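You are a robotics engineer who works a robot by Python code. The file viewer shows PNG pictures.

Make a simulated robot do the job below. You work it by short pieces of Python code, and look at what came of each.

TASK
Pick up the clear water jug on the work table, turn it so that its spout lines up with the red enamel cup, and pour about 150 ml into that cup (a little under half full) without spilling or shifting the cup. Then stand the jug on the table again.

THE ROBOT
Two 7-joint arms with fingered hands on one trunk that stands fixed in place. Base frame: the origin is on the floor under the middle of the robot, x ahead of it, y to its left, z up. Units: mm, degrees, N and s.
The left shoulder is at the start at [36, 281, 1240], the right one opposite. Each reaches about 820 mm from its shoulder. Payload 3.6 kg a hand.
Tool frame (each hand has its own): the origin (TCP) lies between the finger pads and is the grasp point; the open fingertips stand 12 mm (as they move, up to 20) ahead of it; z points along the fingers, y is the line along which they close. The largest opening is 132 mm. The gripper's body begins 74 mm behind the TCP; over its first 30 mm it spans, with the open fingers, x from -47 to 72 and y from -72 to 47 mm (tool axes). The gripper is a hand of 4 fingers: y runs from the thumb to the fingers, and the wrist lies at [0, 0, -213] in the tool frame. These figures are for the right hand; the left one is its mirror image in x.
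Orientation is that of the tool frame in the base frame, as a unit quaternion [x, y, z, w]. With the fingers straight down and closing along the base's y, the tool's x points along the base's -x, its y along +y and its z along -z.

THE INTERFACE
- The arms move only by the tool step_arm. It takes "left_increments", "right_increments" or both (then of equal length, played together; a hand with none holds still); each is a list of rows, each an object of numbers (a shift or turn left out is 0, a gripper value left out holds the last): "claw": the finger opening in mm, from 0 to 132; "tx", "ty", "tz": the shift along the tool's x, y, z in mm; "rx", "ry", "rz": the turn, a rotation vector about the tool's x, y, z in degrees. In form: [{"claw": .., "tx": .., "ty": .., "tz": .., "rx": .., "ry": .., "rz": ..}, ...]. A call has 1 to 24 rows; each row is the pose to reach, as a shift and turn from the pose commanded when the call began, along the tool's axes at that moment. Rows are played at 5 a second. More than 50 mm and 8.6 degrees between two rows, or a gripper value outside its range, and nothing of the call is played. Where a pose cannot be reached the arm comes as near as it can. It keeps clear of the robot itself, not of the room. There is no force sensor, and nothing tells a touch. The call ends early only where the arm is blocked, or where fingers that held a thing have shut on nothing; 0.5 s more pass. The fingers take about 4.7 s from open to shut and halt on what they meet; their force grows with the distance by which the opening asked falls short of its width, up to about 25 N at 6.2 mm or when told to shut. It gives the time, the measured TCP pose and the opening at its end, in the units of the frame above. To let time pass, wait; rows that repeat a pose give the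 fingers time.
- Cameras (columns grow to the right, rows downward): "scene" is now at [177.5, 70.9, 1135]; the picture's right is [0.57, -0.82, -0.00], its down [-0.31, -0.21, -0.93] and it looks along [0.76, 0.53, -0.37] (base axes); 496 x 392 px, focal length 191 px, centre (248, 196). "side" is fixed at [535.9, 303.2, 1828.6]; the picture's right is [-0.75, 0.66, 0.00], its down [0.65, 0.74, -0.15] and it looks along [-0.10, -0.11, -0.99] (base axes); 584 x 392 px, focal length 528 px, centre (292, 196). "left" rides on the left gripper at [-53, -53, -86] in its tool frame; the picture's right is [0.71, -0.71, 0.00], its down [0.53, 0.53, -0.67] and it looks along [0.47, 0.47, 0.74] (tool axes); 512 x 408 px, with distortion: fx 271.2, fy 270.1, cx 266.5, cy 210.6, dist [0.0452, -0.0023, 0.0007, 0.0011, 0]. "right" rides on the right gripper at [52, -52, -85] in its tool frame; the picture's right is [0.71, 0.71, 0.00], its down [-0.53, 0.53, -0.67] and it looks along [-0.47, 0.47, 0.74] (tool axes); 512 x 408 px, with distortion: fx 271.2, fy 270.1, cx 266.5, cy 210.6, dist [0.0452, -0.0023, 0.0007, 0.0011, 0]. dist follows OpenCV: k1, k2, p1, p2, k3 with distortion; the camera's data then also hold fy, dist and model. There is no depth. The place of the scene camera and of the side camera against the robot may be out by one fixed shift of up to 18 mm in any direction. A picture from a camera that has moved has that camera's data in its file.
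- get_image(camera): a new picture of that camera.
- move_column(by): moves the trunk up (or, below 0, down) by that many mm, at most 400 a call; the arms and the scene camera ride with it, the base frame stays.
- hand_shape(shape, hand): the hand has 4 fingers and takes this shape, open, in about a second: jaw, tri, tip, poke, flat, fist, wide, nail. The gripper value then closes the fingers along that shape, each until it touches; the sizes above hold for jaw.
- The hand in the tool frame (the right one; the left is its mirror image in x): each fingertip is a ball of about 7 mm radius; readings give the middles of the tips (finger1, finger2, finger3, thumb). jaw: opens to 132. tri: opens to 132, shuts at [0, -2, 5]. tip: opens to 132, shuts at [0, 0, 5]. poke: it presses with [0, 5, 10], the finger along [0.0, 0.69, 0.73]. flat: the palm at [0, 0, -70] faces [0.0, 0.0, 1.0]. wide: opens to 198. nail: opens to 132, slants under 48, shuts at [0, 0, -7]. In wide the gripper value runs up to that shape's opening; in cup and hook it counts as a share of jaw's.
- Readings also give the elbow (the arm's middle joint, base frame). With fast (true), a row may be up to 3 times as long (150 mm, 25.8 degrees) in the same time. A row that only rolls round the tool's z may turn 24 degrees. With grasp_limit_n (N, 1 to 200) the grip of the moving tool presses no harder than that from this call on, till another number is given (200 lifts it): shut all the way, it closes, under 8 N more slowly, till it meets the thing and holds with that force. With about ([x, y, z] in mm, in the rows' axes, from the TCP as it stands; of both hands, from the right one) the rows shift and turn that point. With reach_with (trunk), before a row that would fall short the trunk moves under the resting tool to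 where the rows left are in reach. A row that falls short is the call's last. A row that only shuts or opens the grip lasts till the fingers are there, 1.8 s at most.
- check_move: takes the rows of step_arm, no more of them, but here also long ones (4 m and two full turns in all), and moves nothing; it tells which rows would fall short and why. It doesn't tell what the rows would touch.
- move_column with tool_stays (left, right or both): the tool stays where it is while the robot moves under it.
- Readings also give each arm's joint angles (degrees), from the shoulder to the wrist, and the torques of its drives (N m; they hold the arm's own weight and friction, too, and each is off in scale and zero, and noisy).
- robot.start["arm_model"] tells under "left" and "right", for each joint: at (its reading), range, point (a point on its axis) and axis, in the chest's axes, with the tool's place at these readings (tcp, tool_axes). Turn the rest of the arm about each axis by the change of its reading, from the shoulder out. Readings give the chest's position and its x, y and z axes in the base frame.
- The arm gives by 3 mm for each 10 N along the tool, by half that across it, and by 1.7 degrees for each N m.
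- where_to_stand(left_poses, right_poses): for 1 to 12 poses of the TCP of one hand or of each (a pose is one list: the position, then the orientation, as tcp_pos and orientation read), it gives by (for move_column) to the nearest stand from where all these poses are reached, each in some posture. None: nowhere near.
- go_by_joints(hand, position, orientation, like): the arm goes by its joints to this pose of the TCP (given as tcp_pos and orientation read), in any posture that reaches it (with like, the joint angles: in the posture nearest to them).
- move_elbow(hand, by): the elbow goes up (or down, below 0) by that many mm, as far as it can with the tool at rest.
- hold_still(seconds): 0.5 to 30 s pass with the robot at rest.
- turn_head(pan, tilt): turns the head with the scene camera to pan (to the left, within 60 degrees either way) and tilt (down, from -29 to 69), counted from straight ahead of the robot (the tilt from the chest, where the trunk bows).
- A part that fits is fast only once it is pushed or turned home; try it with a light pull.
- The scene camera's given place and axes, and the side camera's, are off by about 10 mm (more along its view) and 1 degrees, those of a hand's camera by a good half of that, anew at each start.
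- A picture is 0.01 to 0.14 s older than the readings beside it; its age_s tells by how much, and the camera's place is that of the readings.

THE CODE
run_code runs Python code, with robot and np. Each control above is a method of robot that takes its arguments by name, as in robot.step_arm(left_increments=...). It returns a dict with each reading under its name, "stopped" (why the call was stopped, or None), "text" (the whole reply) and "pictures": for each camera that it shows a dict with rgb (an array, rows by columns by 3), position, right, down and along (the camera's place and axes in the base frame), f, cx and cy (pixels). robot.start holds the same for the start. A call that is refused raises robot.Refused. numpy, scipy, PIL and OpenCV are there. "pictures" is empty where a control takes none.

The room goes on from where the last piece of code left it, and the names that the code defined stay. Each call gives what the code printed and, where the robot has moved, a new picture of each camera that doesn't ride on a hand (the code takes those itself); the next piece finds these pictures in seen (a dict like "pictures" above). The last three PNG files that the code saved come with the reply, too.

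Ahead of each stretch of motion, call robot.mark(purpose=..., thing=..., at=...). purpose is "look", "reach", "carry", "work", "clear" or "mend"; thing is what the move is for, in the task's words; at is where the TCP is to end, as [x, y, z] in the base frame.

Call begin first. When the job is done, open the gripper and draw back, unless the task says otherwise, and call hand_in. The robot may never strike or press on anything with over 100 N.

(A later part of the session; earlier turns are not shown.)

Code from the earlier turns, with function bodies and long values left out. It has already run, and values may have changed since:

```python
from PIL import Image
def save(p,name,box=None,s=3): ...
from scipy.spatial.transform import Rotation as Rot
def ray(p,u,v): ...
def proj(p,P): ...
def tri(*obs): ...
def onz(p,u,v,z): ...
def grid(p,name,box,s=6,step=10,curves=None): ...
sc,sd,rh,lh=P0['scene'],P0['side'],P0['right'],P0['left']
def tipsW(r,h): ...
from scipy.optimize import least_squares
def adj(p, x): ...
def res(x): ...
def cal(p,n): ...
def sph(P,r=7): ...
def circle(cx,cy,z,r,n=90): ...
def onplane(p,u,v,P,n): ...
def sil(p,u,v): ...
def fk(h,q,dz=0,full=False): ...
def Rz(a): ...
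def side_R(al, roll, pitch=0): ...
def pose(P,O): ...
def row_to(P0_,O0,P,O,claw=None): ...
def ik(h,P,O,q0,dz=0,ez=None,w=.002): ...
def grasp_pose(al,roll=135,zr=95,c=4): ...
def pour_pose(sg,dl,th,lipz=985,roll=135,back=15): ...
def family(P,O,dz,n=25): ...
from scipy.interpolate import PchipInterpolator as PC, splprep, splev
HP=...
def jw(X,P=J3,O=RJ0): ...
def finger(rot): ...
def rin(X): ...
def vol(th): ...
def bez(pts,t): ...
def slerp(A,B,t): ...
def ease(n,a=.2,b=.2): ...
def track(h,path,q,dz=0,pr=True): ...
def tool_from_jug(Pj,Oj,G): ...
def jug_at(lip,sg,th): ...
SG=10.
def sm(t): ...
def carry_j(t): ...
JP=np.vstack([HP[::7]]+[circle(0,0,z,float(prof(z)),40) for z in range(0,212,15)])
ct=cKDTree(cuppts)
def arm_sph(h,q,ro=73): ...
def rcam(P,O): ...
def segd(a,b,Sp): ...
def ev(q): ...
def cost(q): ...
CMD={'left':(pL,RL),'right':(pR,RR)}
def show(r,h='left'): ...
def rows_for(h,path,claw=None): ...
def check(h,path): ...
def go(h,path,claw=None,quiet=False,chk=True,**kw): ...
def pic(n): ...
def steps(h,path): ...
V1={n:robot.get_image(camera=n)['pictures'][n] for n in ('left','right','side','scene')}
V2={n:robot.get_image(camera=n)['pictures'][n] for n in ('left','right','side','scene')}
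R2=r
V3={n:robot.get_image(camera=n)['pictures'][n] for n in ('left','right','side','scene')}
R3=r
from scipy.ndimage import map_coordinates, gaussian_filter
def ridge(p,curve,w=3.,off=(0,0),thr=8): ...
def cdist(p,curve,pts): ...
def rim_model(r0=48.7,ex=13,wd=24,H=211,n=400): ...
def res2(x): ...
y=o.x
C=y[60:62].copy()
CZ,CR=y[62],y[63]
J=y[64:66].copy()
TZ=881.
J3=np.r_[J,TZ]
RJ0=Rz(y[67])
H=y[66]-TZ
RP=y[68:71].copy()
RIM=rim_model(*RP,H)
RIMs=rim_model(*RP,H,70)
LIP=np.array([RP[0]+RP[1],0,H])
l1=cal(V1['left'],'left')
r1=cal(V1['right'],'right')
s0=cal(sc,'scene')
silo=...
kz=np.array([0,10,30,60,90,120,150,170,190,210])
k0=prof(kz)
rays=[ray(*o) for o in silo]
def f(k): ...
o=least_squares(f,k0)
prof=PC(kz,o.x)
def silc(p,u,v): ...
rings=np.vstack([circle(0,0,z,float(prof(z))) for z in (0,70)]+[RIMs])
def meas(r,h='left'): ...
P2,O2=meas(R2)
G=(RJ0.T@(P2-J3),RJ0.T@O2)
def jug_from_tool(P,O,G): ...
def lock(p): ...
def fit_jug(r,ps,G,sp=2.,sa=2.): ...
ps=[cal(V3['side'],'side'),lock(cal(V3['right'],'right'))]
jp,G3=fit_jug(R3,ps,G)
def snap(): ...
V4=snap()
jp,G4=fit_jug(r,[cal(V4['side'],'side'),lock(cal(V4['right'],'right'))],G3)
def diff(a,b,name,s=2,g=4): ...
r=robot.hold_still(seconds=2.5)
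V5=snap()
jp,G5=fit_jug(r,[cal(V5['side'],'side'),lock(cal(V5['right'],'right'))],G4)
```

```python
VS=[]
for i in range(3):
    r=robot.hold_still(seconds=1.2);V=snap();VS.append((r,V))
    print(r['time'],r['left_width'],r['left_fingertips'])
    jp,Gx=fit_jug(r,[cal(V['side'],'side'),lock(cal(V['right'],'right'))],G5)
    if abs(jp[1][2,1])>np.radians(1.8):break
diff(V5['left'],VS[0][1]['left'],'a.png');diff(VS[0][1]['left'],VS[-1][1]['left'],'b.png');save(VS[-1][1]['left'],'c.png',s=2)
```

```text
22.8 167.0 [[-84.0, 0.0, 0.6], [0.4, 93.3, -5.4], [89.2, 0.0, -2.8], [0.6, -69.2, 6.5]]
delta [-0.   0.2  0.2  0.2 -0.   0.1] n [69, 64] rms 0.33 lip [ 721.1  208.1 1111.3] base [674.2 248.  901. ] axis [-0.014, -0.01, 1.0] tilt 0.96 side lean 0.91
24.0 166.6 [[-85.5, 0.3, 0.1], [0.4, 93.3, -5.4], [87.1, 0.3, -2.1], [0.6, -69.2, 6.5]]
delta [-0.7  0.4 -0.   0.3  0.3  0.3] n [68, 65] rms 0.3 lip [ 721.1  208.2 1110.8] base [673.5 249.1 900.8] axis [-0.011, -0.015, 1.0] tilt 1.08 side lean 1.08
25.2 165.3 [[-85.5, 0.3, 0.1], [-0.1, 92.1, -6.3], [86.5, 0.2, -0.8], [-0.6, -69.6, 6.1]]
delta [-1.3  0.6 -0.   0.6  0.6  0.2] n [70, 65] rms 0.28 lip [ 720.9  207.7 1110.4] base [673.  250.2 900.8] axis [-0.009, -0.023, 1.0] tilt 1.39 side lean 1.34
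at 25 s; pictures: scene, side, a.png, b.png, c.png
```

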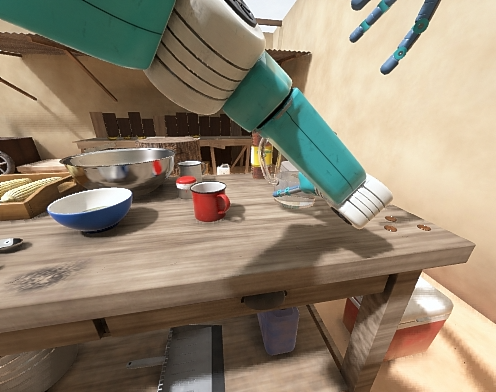

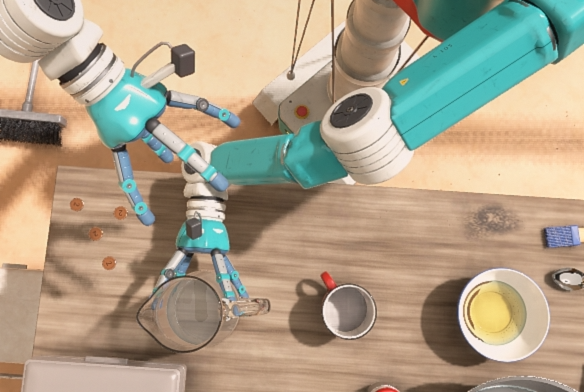

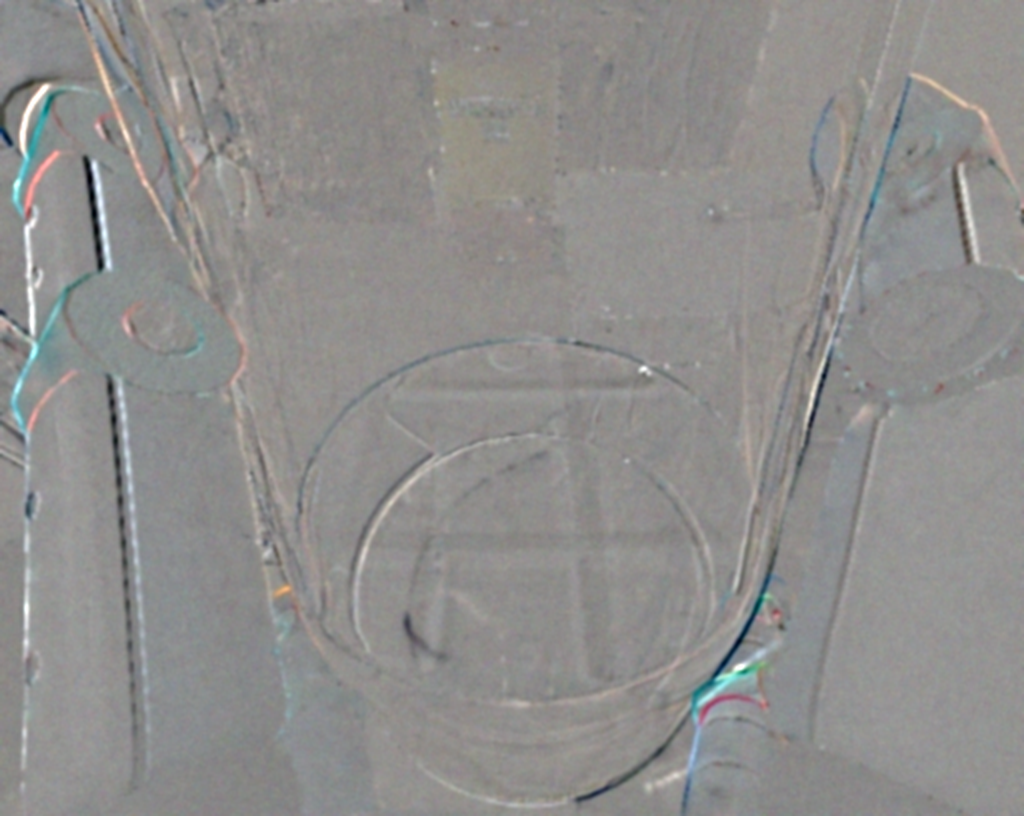

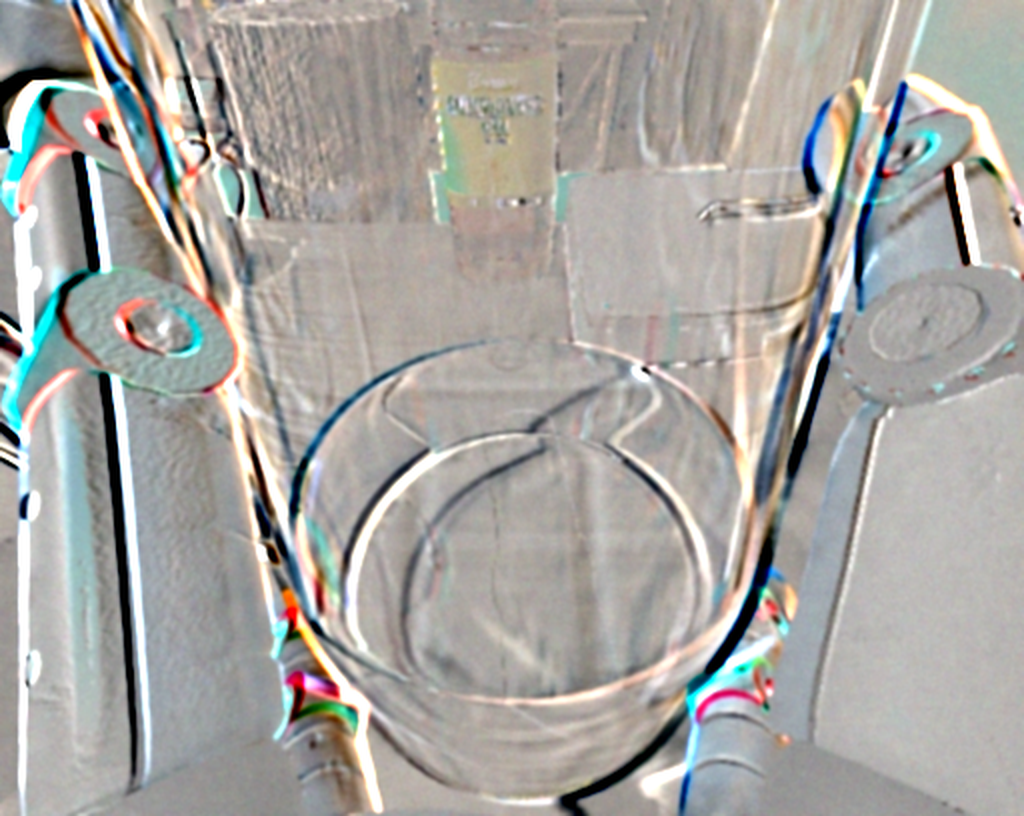

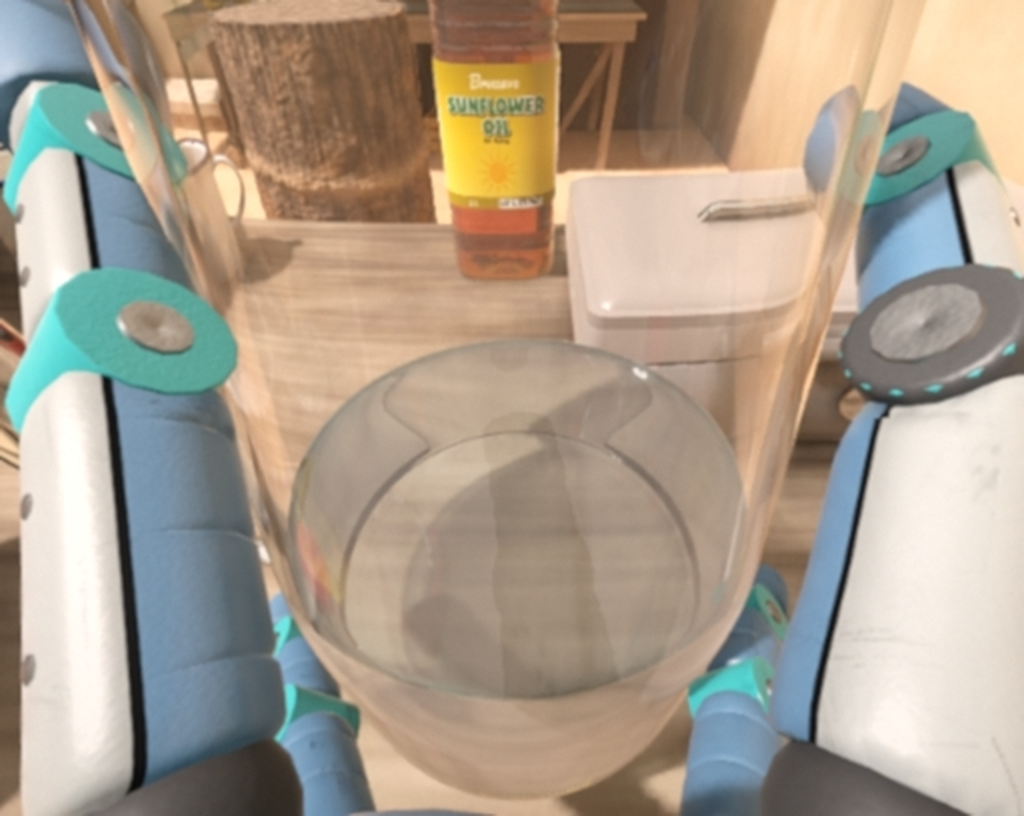

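```python
G6=Gx
Pc,Oc=CMD['left'];jp0=jug_from_tool(Pc,Oc,G6)
Gn=(RJ0.T@(Pc-(jp0[0]+jp0[1]@[0,0,94]-[0,0,94])),RJ0.T@Oc)   # level jug with the same middle
B0=jug_from_tool(Pc,Oc,Gn)[0];s0_=y[67]
BE=np.r_[C-149*(Rz(SG)@[1,0,0])[:2],TZ+36]
tt=np.linspace(0,1,200);xy=np.array([bez([B0[:2],[540,190],[372,185],BE[:2]],t) for t in tt]);al_=np.r_[0,np.cumsum(np.linalg.norm(np.diff(xy,axis=0),axis=1))]
def carry_j(s):
    t=np.interp(s*al_[-1],al_,tt)
    return np.r_[bez([B0[:2],[540,190],[372,185],BE[:2]],t),B0[2]+(BE[2]-B0[2])*sm(s/.3)],Rz(s0_+(SG-s0_)*sm((t-.28)/.72))
cj=[carry_j(s) for s in ease(24,.25,.25)];cp=[tool_from_jug(*j,Gn) for j in cj]
print(B0,BE,al_[-1],steps('left',cp),min(ct.query(jw(JP,*j))[0].min() for j in cj))
robot.mark(purpose='carry',thing='clear water jug',at=cp[-1][0].tolist())
r=go('left',cp);V7=snap();R7=r
ps=[cal(V7['side'],'side'),lock(cal(V7['right'],'right')),cal(V7['scene'],'scene')]
jp=jug_from_tool(*meas(r),G6)
diff(VS[-1][1]['left'],V7['left'],'a.png',g=1.5);grid(ps[1],'b.png',(0,0,400,250),3,0,[jw(rings,*jp)]);save(V7['left'],'c.png',s=2)
```

```text
[672.4 248.8 901.6] [352.5 380.5 917. ] 422.1789123065734 (np.float64(23.766428832357736), np.float64(6.173880649142828)) 45.87998365098644
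t 31.3 stopped None [357.6, 369.3, 1011.7] w 153.5 q [103.3, 15.2, -146.3, 102.5, -77.7, 105.1, 139.0] el [350.1, 236.0, 1290.4] chest [4.4, 1.0, 1232.1]
 err [1.  0.5 0.3] [0.18, -0.07, 0.01] tips [[-84.6, 0.2, -0.8], [-0.1, 92.1, -6.3], [80.0, 0.3, 3.4], [-0.6, -69.6, 6.1]] tq [17.7, 5.34, -0.54, -0.02, 0.36, 3.7, -0.2]
at 31 s; pictures: scene, side, a.png, b.png, c.png
```

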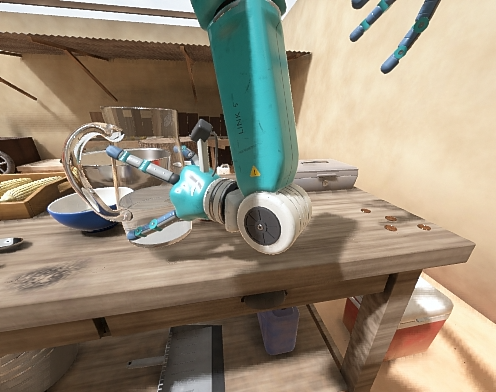

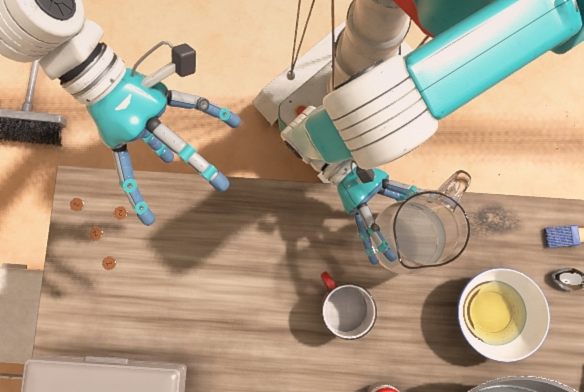

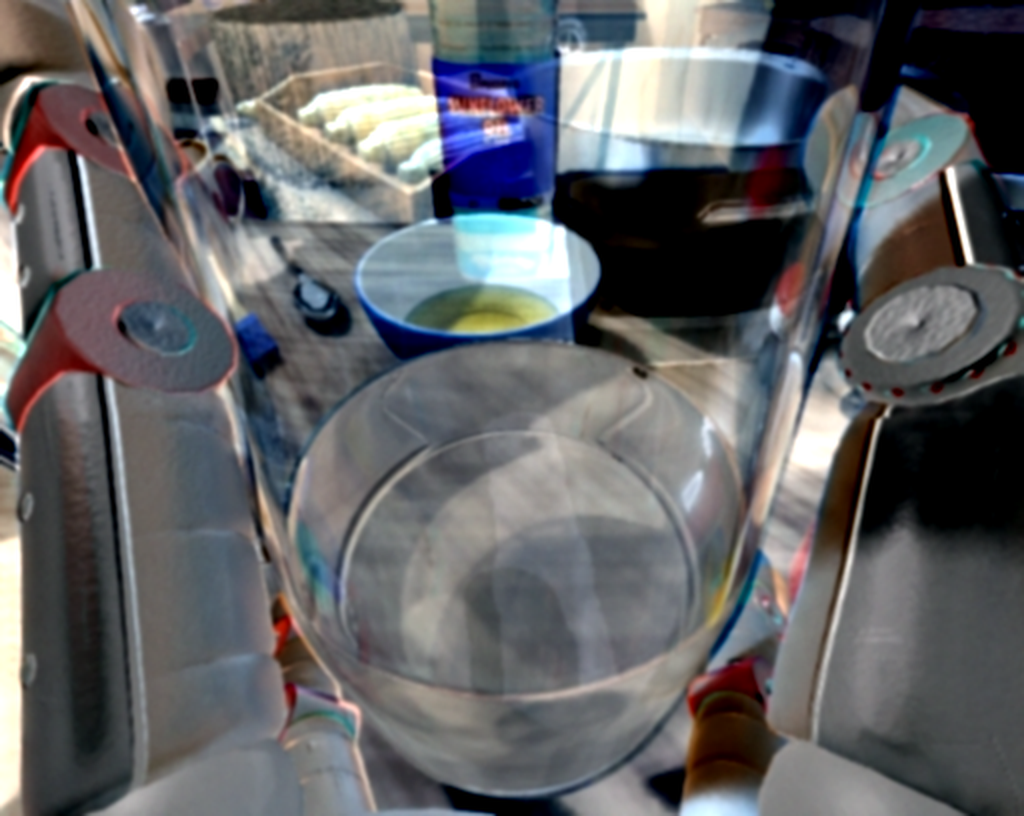

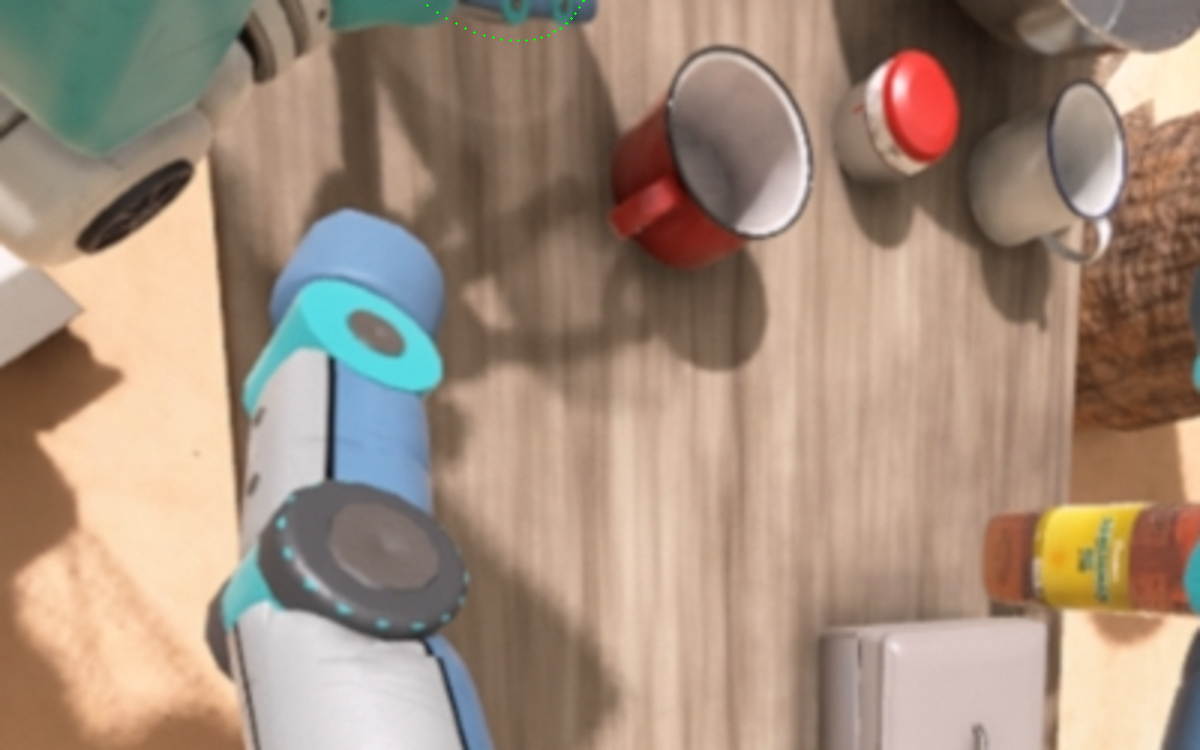

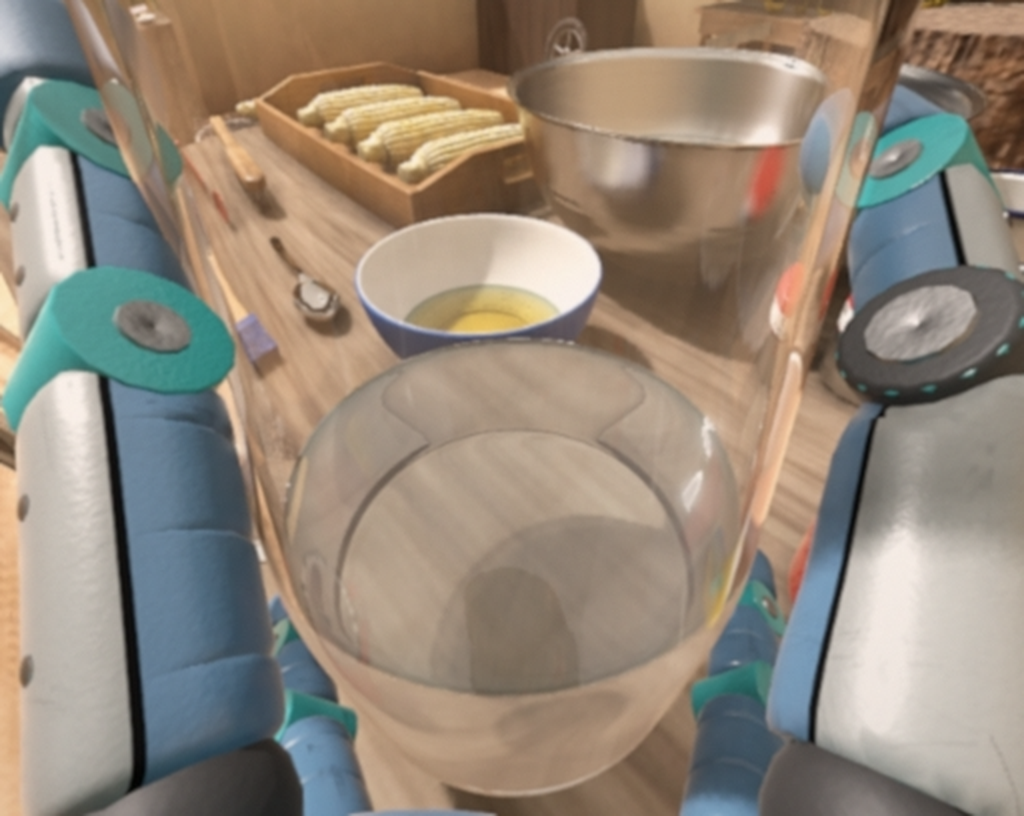

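```python
jp,G7=fit_jug(r,[ps[0]],G6,sp=1.5,sa=1)
grid(ps[0],'a.png',(310,150,490,350),6,0,[jw(rings,*jp),circle(*C,CZ,CR)])
grid(ps[2],'b.png',(50,90,250,260),6,0,[jw(rings,*jp),jw(HP[::19],*jp)])
grid(cal(V7['left'],'left'),'c.png',(0,0,512,408),2,0,[jw(np.vstack([circle(0,0,z,float(prof(z)),150) for z in (2,30,70,110,150)]),*jp)])
sv=Rz(SG)@[1,0,0];MID=np.array([0,0,94.])
lipz=PC([50,60,66,70,74,85],[1038,1006,987,980,978,978]);BK=14.
def pourj(th,d=np.zeros(3)): return jug_at(np.r_[C,float(lipz(th))]-BK*sv+d,SG,th)
def midp(j): return j[0]+j[1]@MID
jc=jug_from_tool(*CMD['left'],G7)
def tiltj(t,j0,j1):
    O=slerp(j0[1],j1[1],t);m=midp(j0)*(1-t)+midp(j1)*t+[0,0,11*4*t*(1-t)];return m-O@MID,O
tj=[tiltj(t,jc,pourj(60)) for t in ease(16,.25,.45)];tp=[tool_from_jug(*j,G7) for j in tj]
Ft=np.array(r['left_fingertips'])
def clear(j,G):
    P,O=tool_from_jug(*j,G);F=np.vstack([np.linspace(np.r_[f[:2]/np.linalg.norm(f[:2])*40,-82],f,10) for f in Ft])@O.T+P;X=jw(np.vstack([JP,RIMs]),*j)
    return round(np.degrees(np.arccos(j[1][2,2]))),round(X[:,2].min()-TZ),round(F[:,2].min()-8-TZ),round(ct.query(X)[0].min()),round(ct.query(F)[0].min()-8)
print([clear(j,G7) for j in tj[::2]+[pourj(t) for t in (60,64,66,68,70,74,78,82)]])
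print(steps('left',tp),check('left',tp+[tool_from_jug(*pourj(t),G7) for t in (64,68,72,76,80)]))
```

```text
delta [-1.1  1.3  0.4  0.4 -0.8 -0.2] n [70] rms 0.32 lip [ 412.8  389.1 1128.6] base [352.8 385.4 917.8] axis [-0.007, -0.036, 0.999] tilt 2.13 side lean 1.97
[(2, 35, 59, 47, 40), (6, 34, 63, 52, 46), (17, 31, 57, 59, 59), (28, 28, 51, 63, 73), (40, 27, 44, 61, 61), (50, 27, 39, 54, 46), (56, 27, 36, 46, 37), (60, 27, 34, 41, 33), (60, 27, 34, 41, 33), (64, 27, 31, 33, 30), (66, 28, 31, 29, 29), (68, 31, 33, 27, 29), (70, 35, 35, 27, 30), (74, 47, 45, 27, 31), (78, 61, 57, 30, 33), (82, 74, 69, 32, 36)]
(np.float64(2.7549950945039816), np.float64(5.836340685185794)) every row is in reach
at 31 s; pictures: scene, side, a.png, b.png, c.png
```

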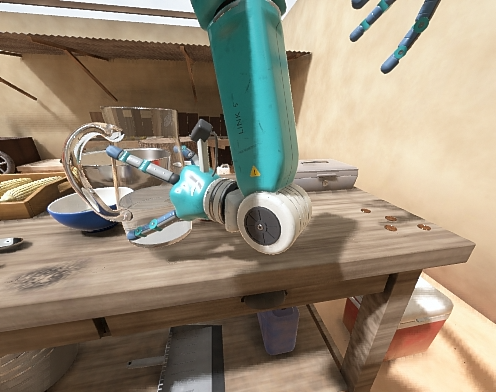

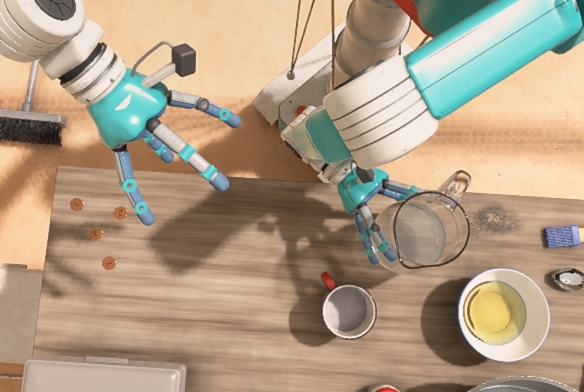

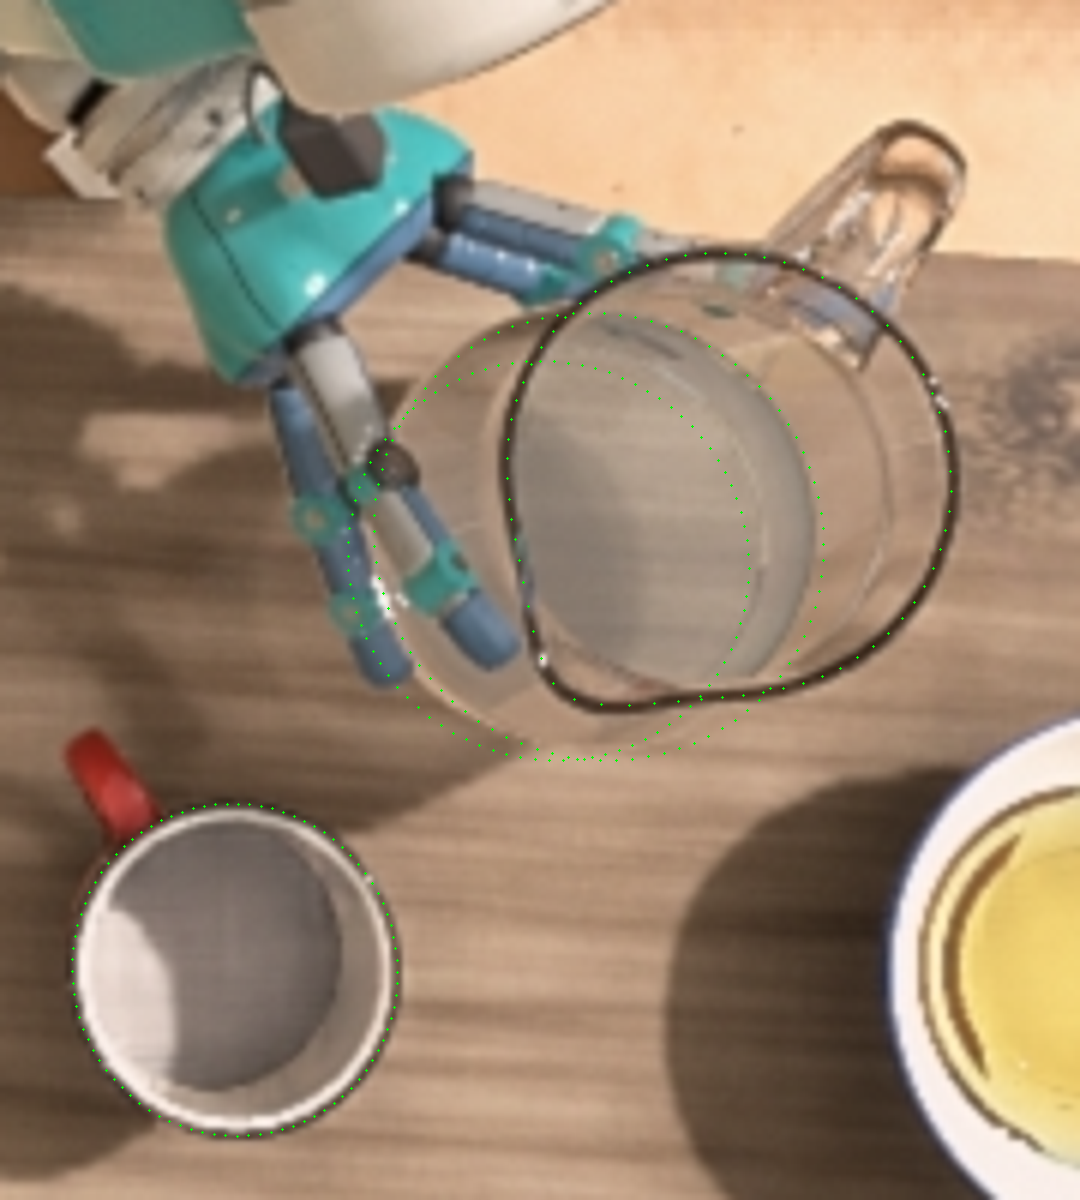

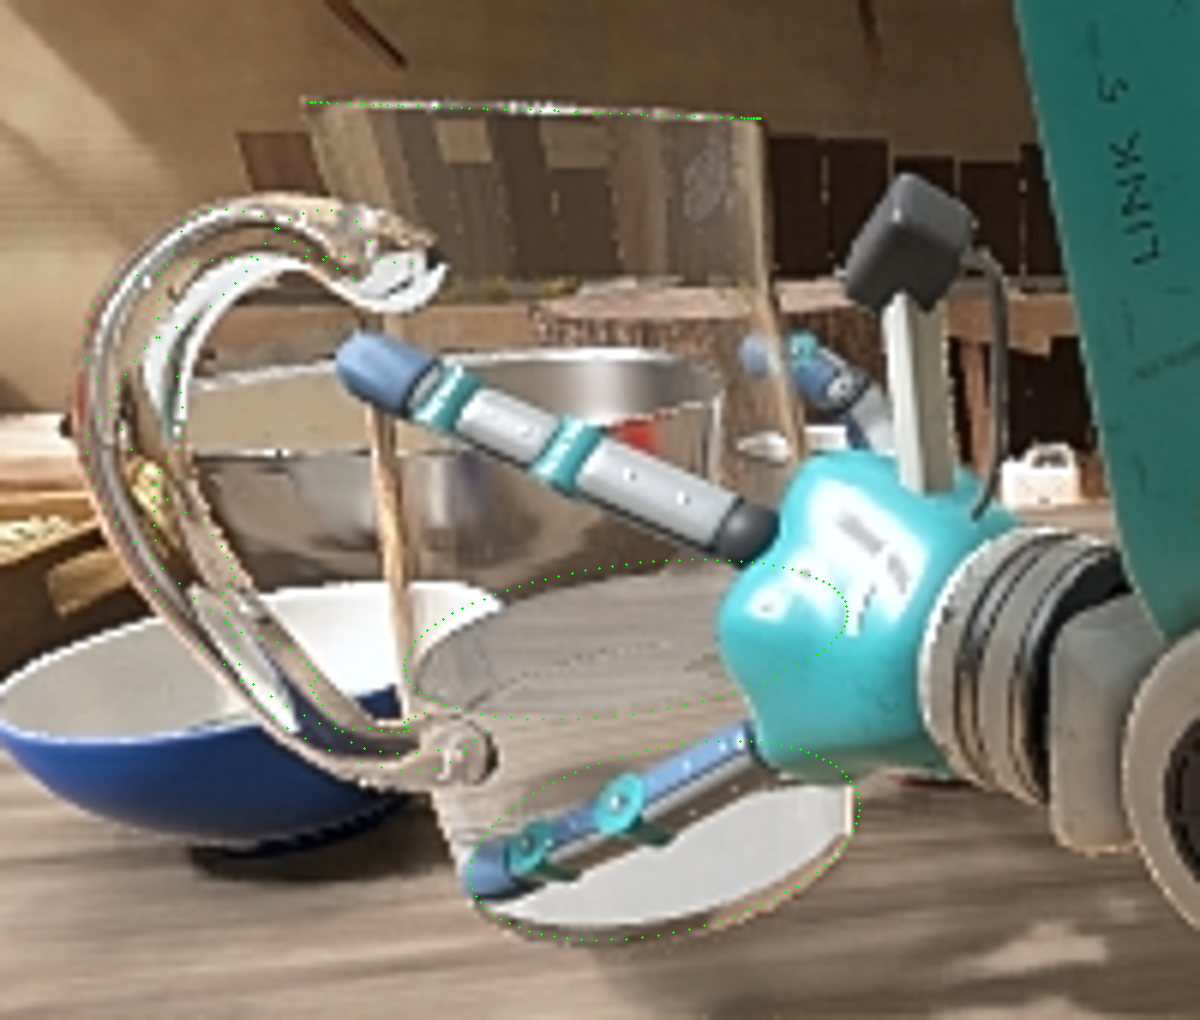

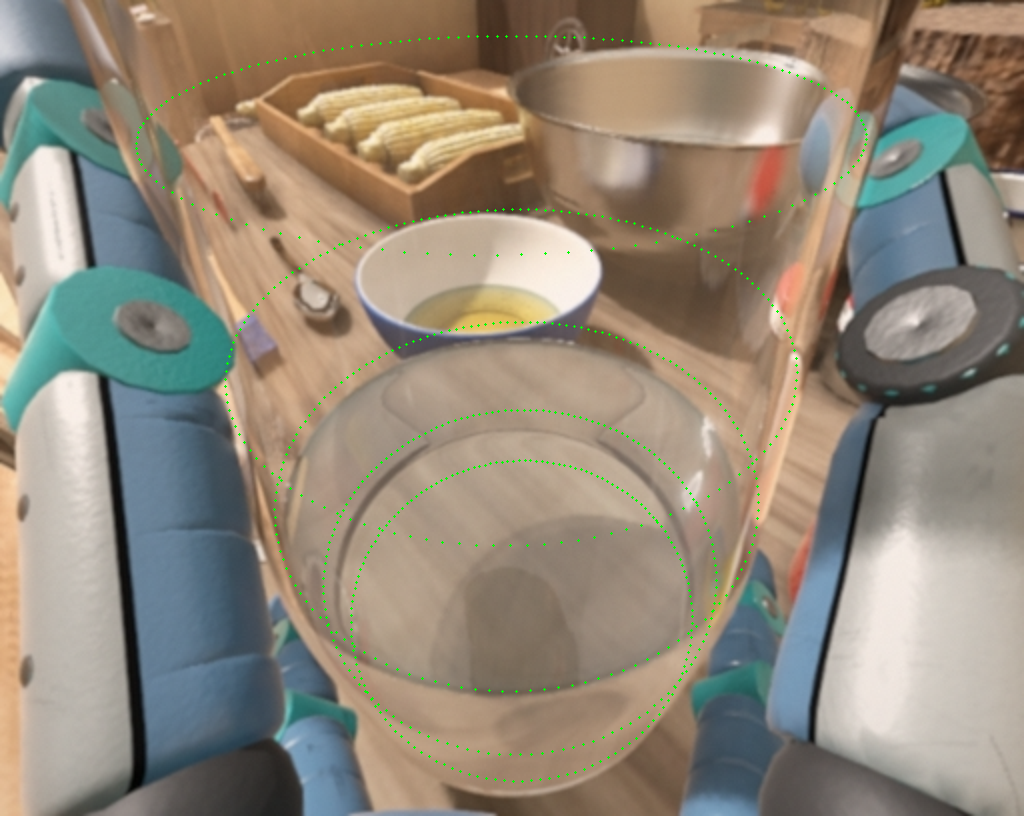

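```python
lipz=PC([50,60,66,70,74,85],[1035,1003,983,978,977,977])
tj=[tiltj(.6*t,jc,pourj(60)) for t in ease(9,.35,.35)];tp=[tool_from_jug(*j,G7) for j in tj]
robot.mark(purpose='work',thing='clear water jug, to pour into the red enamel cup',at=tool_from_jug(*pourj(72),G7)[0].tolist())
r=go('left',tp);V8=snap();R8=r
def look(V,r,G,use_right=True,level=None,sp=2.5,sa=1.5):
    ps=[cal(V['side'],'side'),lock(cal(V['right'],'right')),cal(V['scene'],'scene'),cal(V['left'],'left')]
    jp,Gn=fit_jug(r,ps[:2] if use_right else ps[:1],G,sp=sp,sa=sa)
    a=grid(ps[0],None,(300,170,470,350),4,0,[jw(rings,*jp)]);b=grid(ps[2],None,(60,80,260,260),4,0,[jw(rings,*jp)])
    im=Image.new('RGB',(1480,720));im.paste(a,(0,0));im.paste(b,(680,0));im.save('a.png')
    grid(ps[1],'b.png',(170,0,310,110),8,0,[jw(RIMs,*jp)])
    grid(ps[3],'c.png',(0,0,512,408),2,0,[jw(np.vstack([circle(0,0,z,float(prof(z)),100) for z in (2,70,150)]),*jp)])
    return ps,jp,Gn
ps,jp,G8=look(V8,r,G7,False)
```

```text
t 33.6 stopped None [358.9, 366.8, 1013.0] w 153.4 q [103.9, 20.4, -142.0, 103.6, -79.1, 104.9, 101.8] el [351.4, 258.0, 1305.8] chest [4.4, 0.9, 1232.1]
 err [ 0.1 -1.7  0.1] [-0.02, -0.01, 0.07] tips [[-84.6, 0.2, -0.8], [-0.1, 92.1, -6.3], [80.0, 0.4, 1.9], [-0.6, -69.6, 6.1]] tq [18.19, 6.23, 0.18, -0.24, 0.28, 3.63, -0.32]
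delta [-0.5  0.4 -0.4  0.   0.5 -0.3] n [70] rms 0.22 lip [ 470.6  399.4 1071.2] base [298.2 371.2 938.9] axis [0.584, 0.092, 0.806] tilt 36.26 side lean 0.6
at 34 s; pictures: scene, side, a.png, b.png, c.png
```

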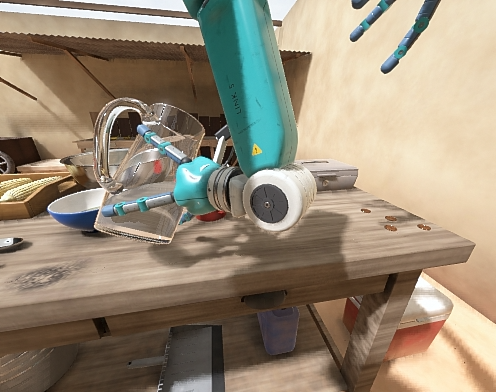

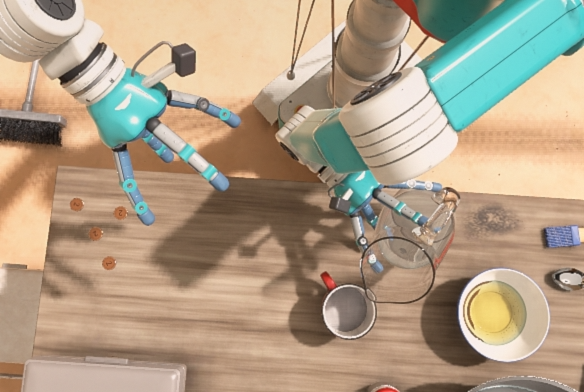

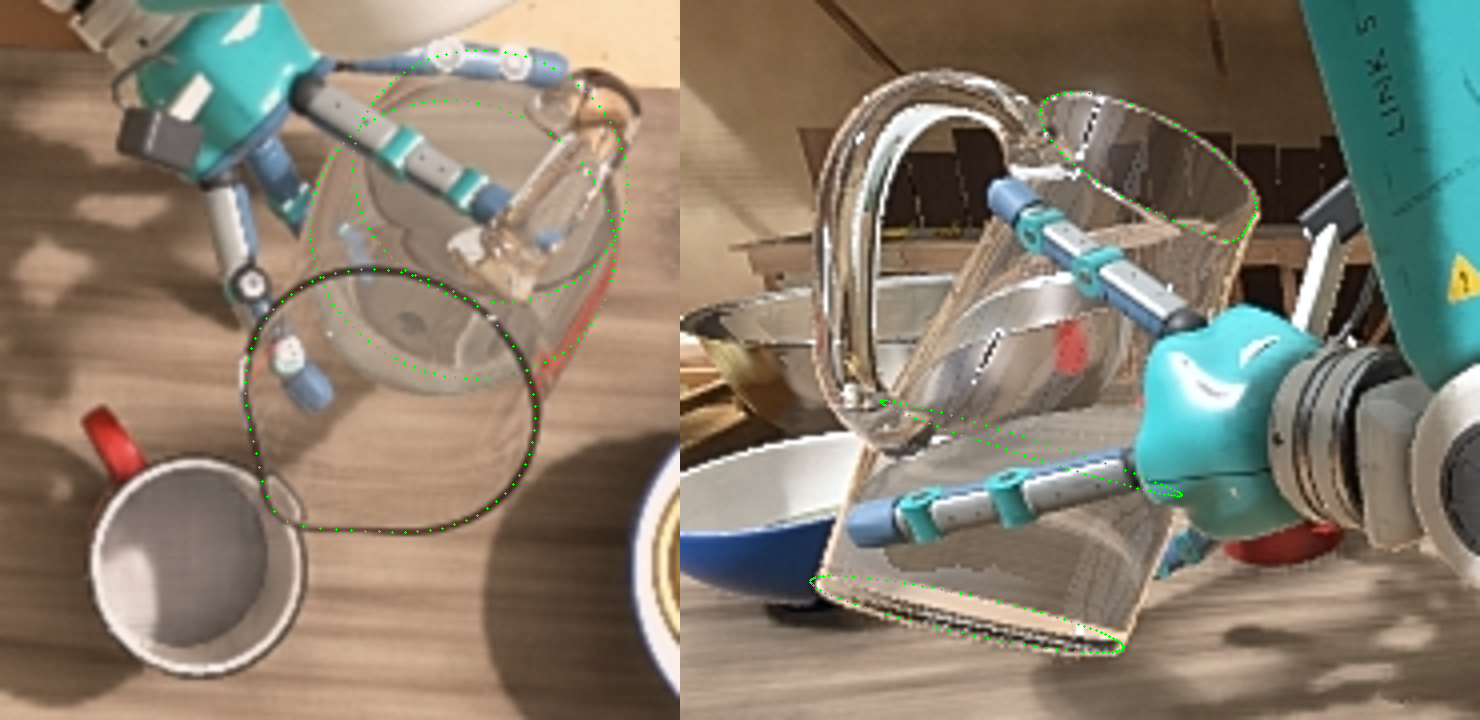

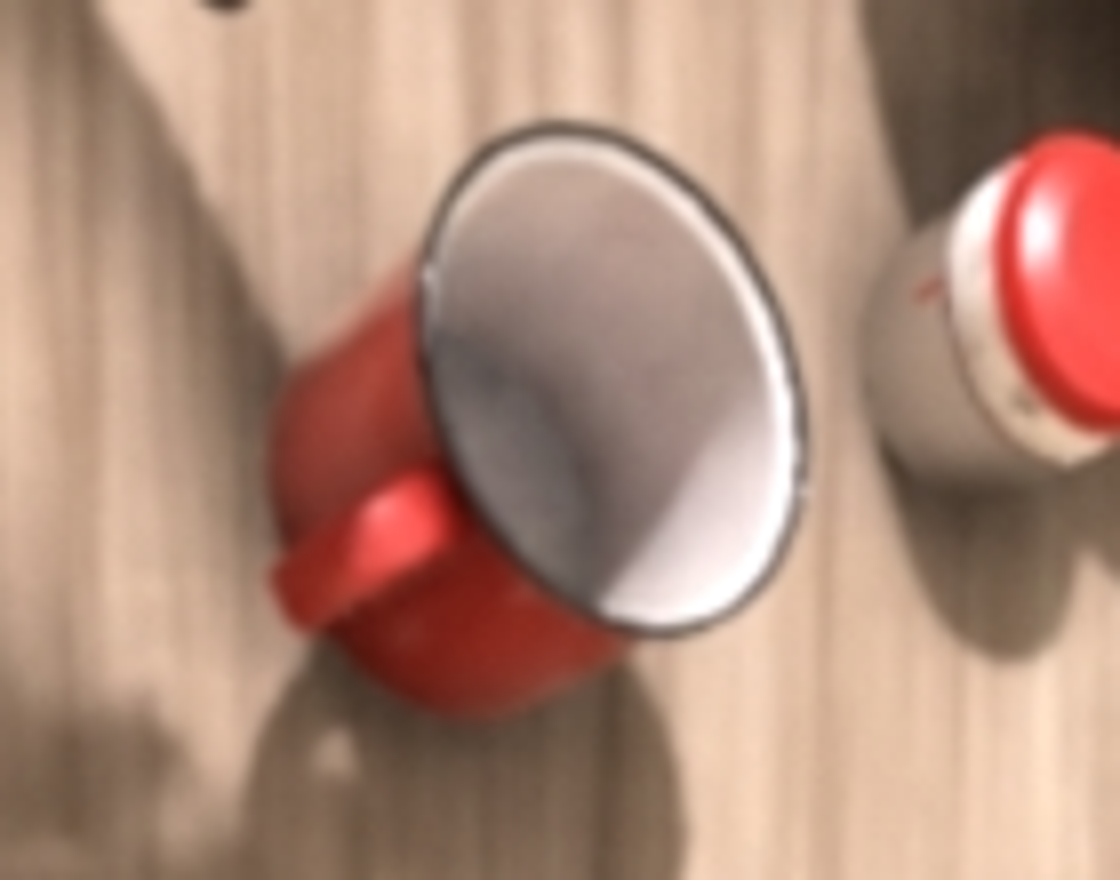

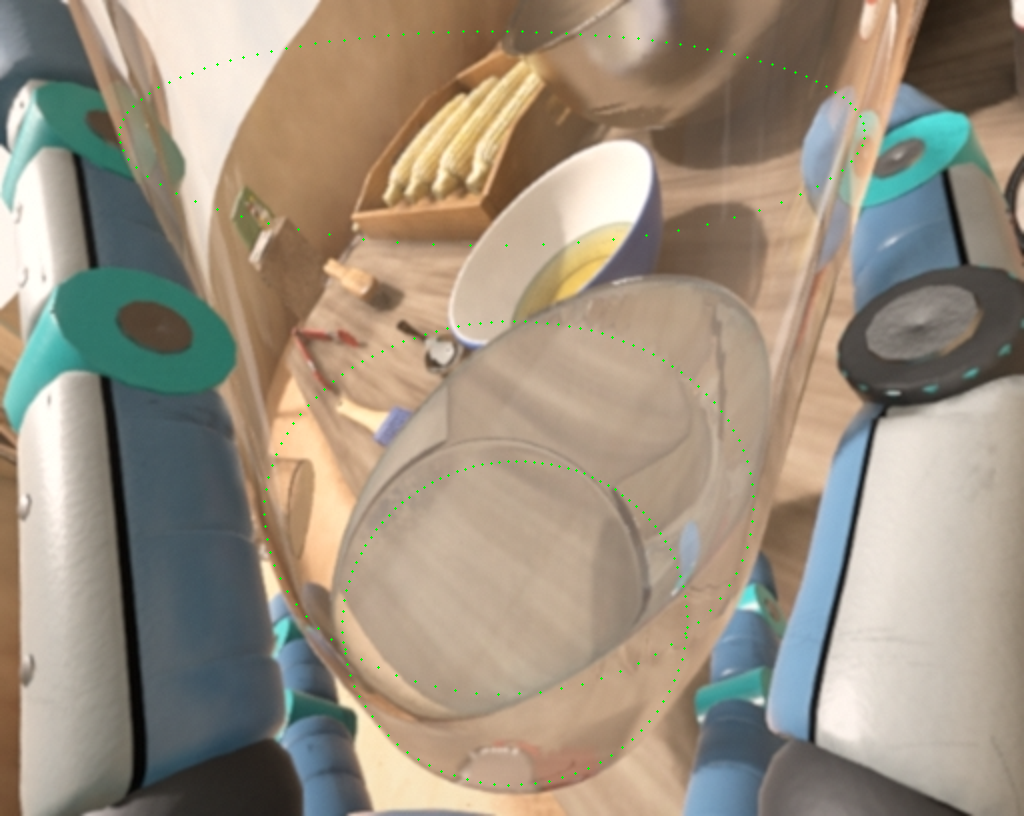

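```python
j0=jug_from_tool(*CMD['left'],G7);j1=pourj(63)
def tj2(t):
    O=slerp(j0[1],j1[1],t);m=midp(j0)*(1-t)+midp(j1)*t+[0,0,3*4*t*(1-t)];return m-O@MID,O
tj=[tj2(t) for t in ease(11,.25,.6)];tp=[tool_from_jug(*j,G7) for j in tj]
print([clear(j,G7) for j in tj[::2]])
r=go('left',tp);V9=snap();R9=r
ps,jp,G9=look(V9,r,G7,True)
```

```text
[(37, 25, 44, 61, 65), (43, 25, 41, 59, 55), (51, 24, 36, 51, 42), (58, 23, 31, 41, 33), (62, 23, 29, 34, 30), (63, 23, 28, 31, 29)]
t 36.3 stopped None [358.1, 367.1, 992.5] w 156.1 q [100.2, 22.2, -139.6, 99.5, -79.2, 105.4, 74.2] el [353.1, 270.5, 1287.2] chest [4.4, 1.0, 1232.1]
 err [-1.5 -1.   0.2] [-0.04, -0.37, 0.04] tips [[-84.9, 0.4, -0.5], [0.2, 93.2, -7.2], [80.0, 0.4, 1.9], [0.0, -70.4, 5.6]] tq [18.73, 5.74, 0.71, -0.19, 0.3, 3.67, -0.24]
delta [ 1.5 -0.5  0.   0.4  0.7 -0.3] n [65, 21] rms 0.48 lip [484.8 401.6 989.9] base [272.  365.6 951.6] axis [0.881, 0.15, 0.448] tilt 63.35 side lean -0.16
at 37 s; pictures: scene, side, a.png, b.png, c.png
```

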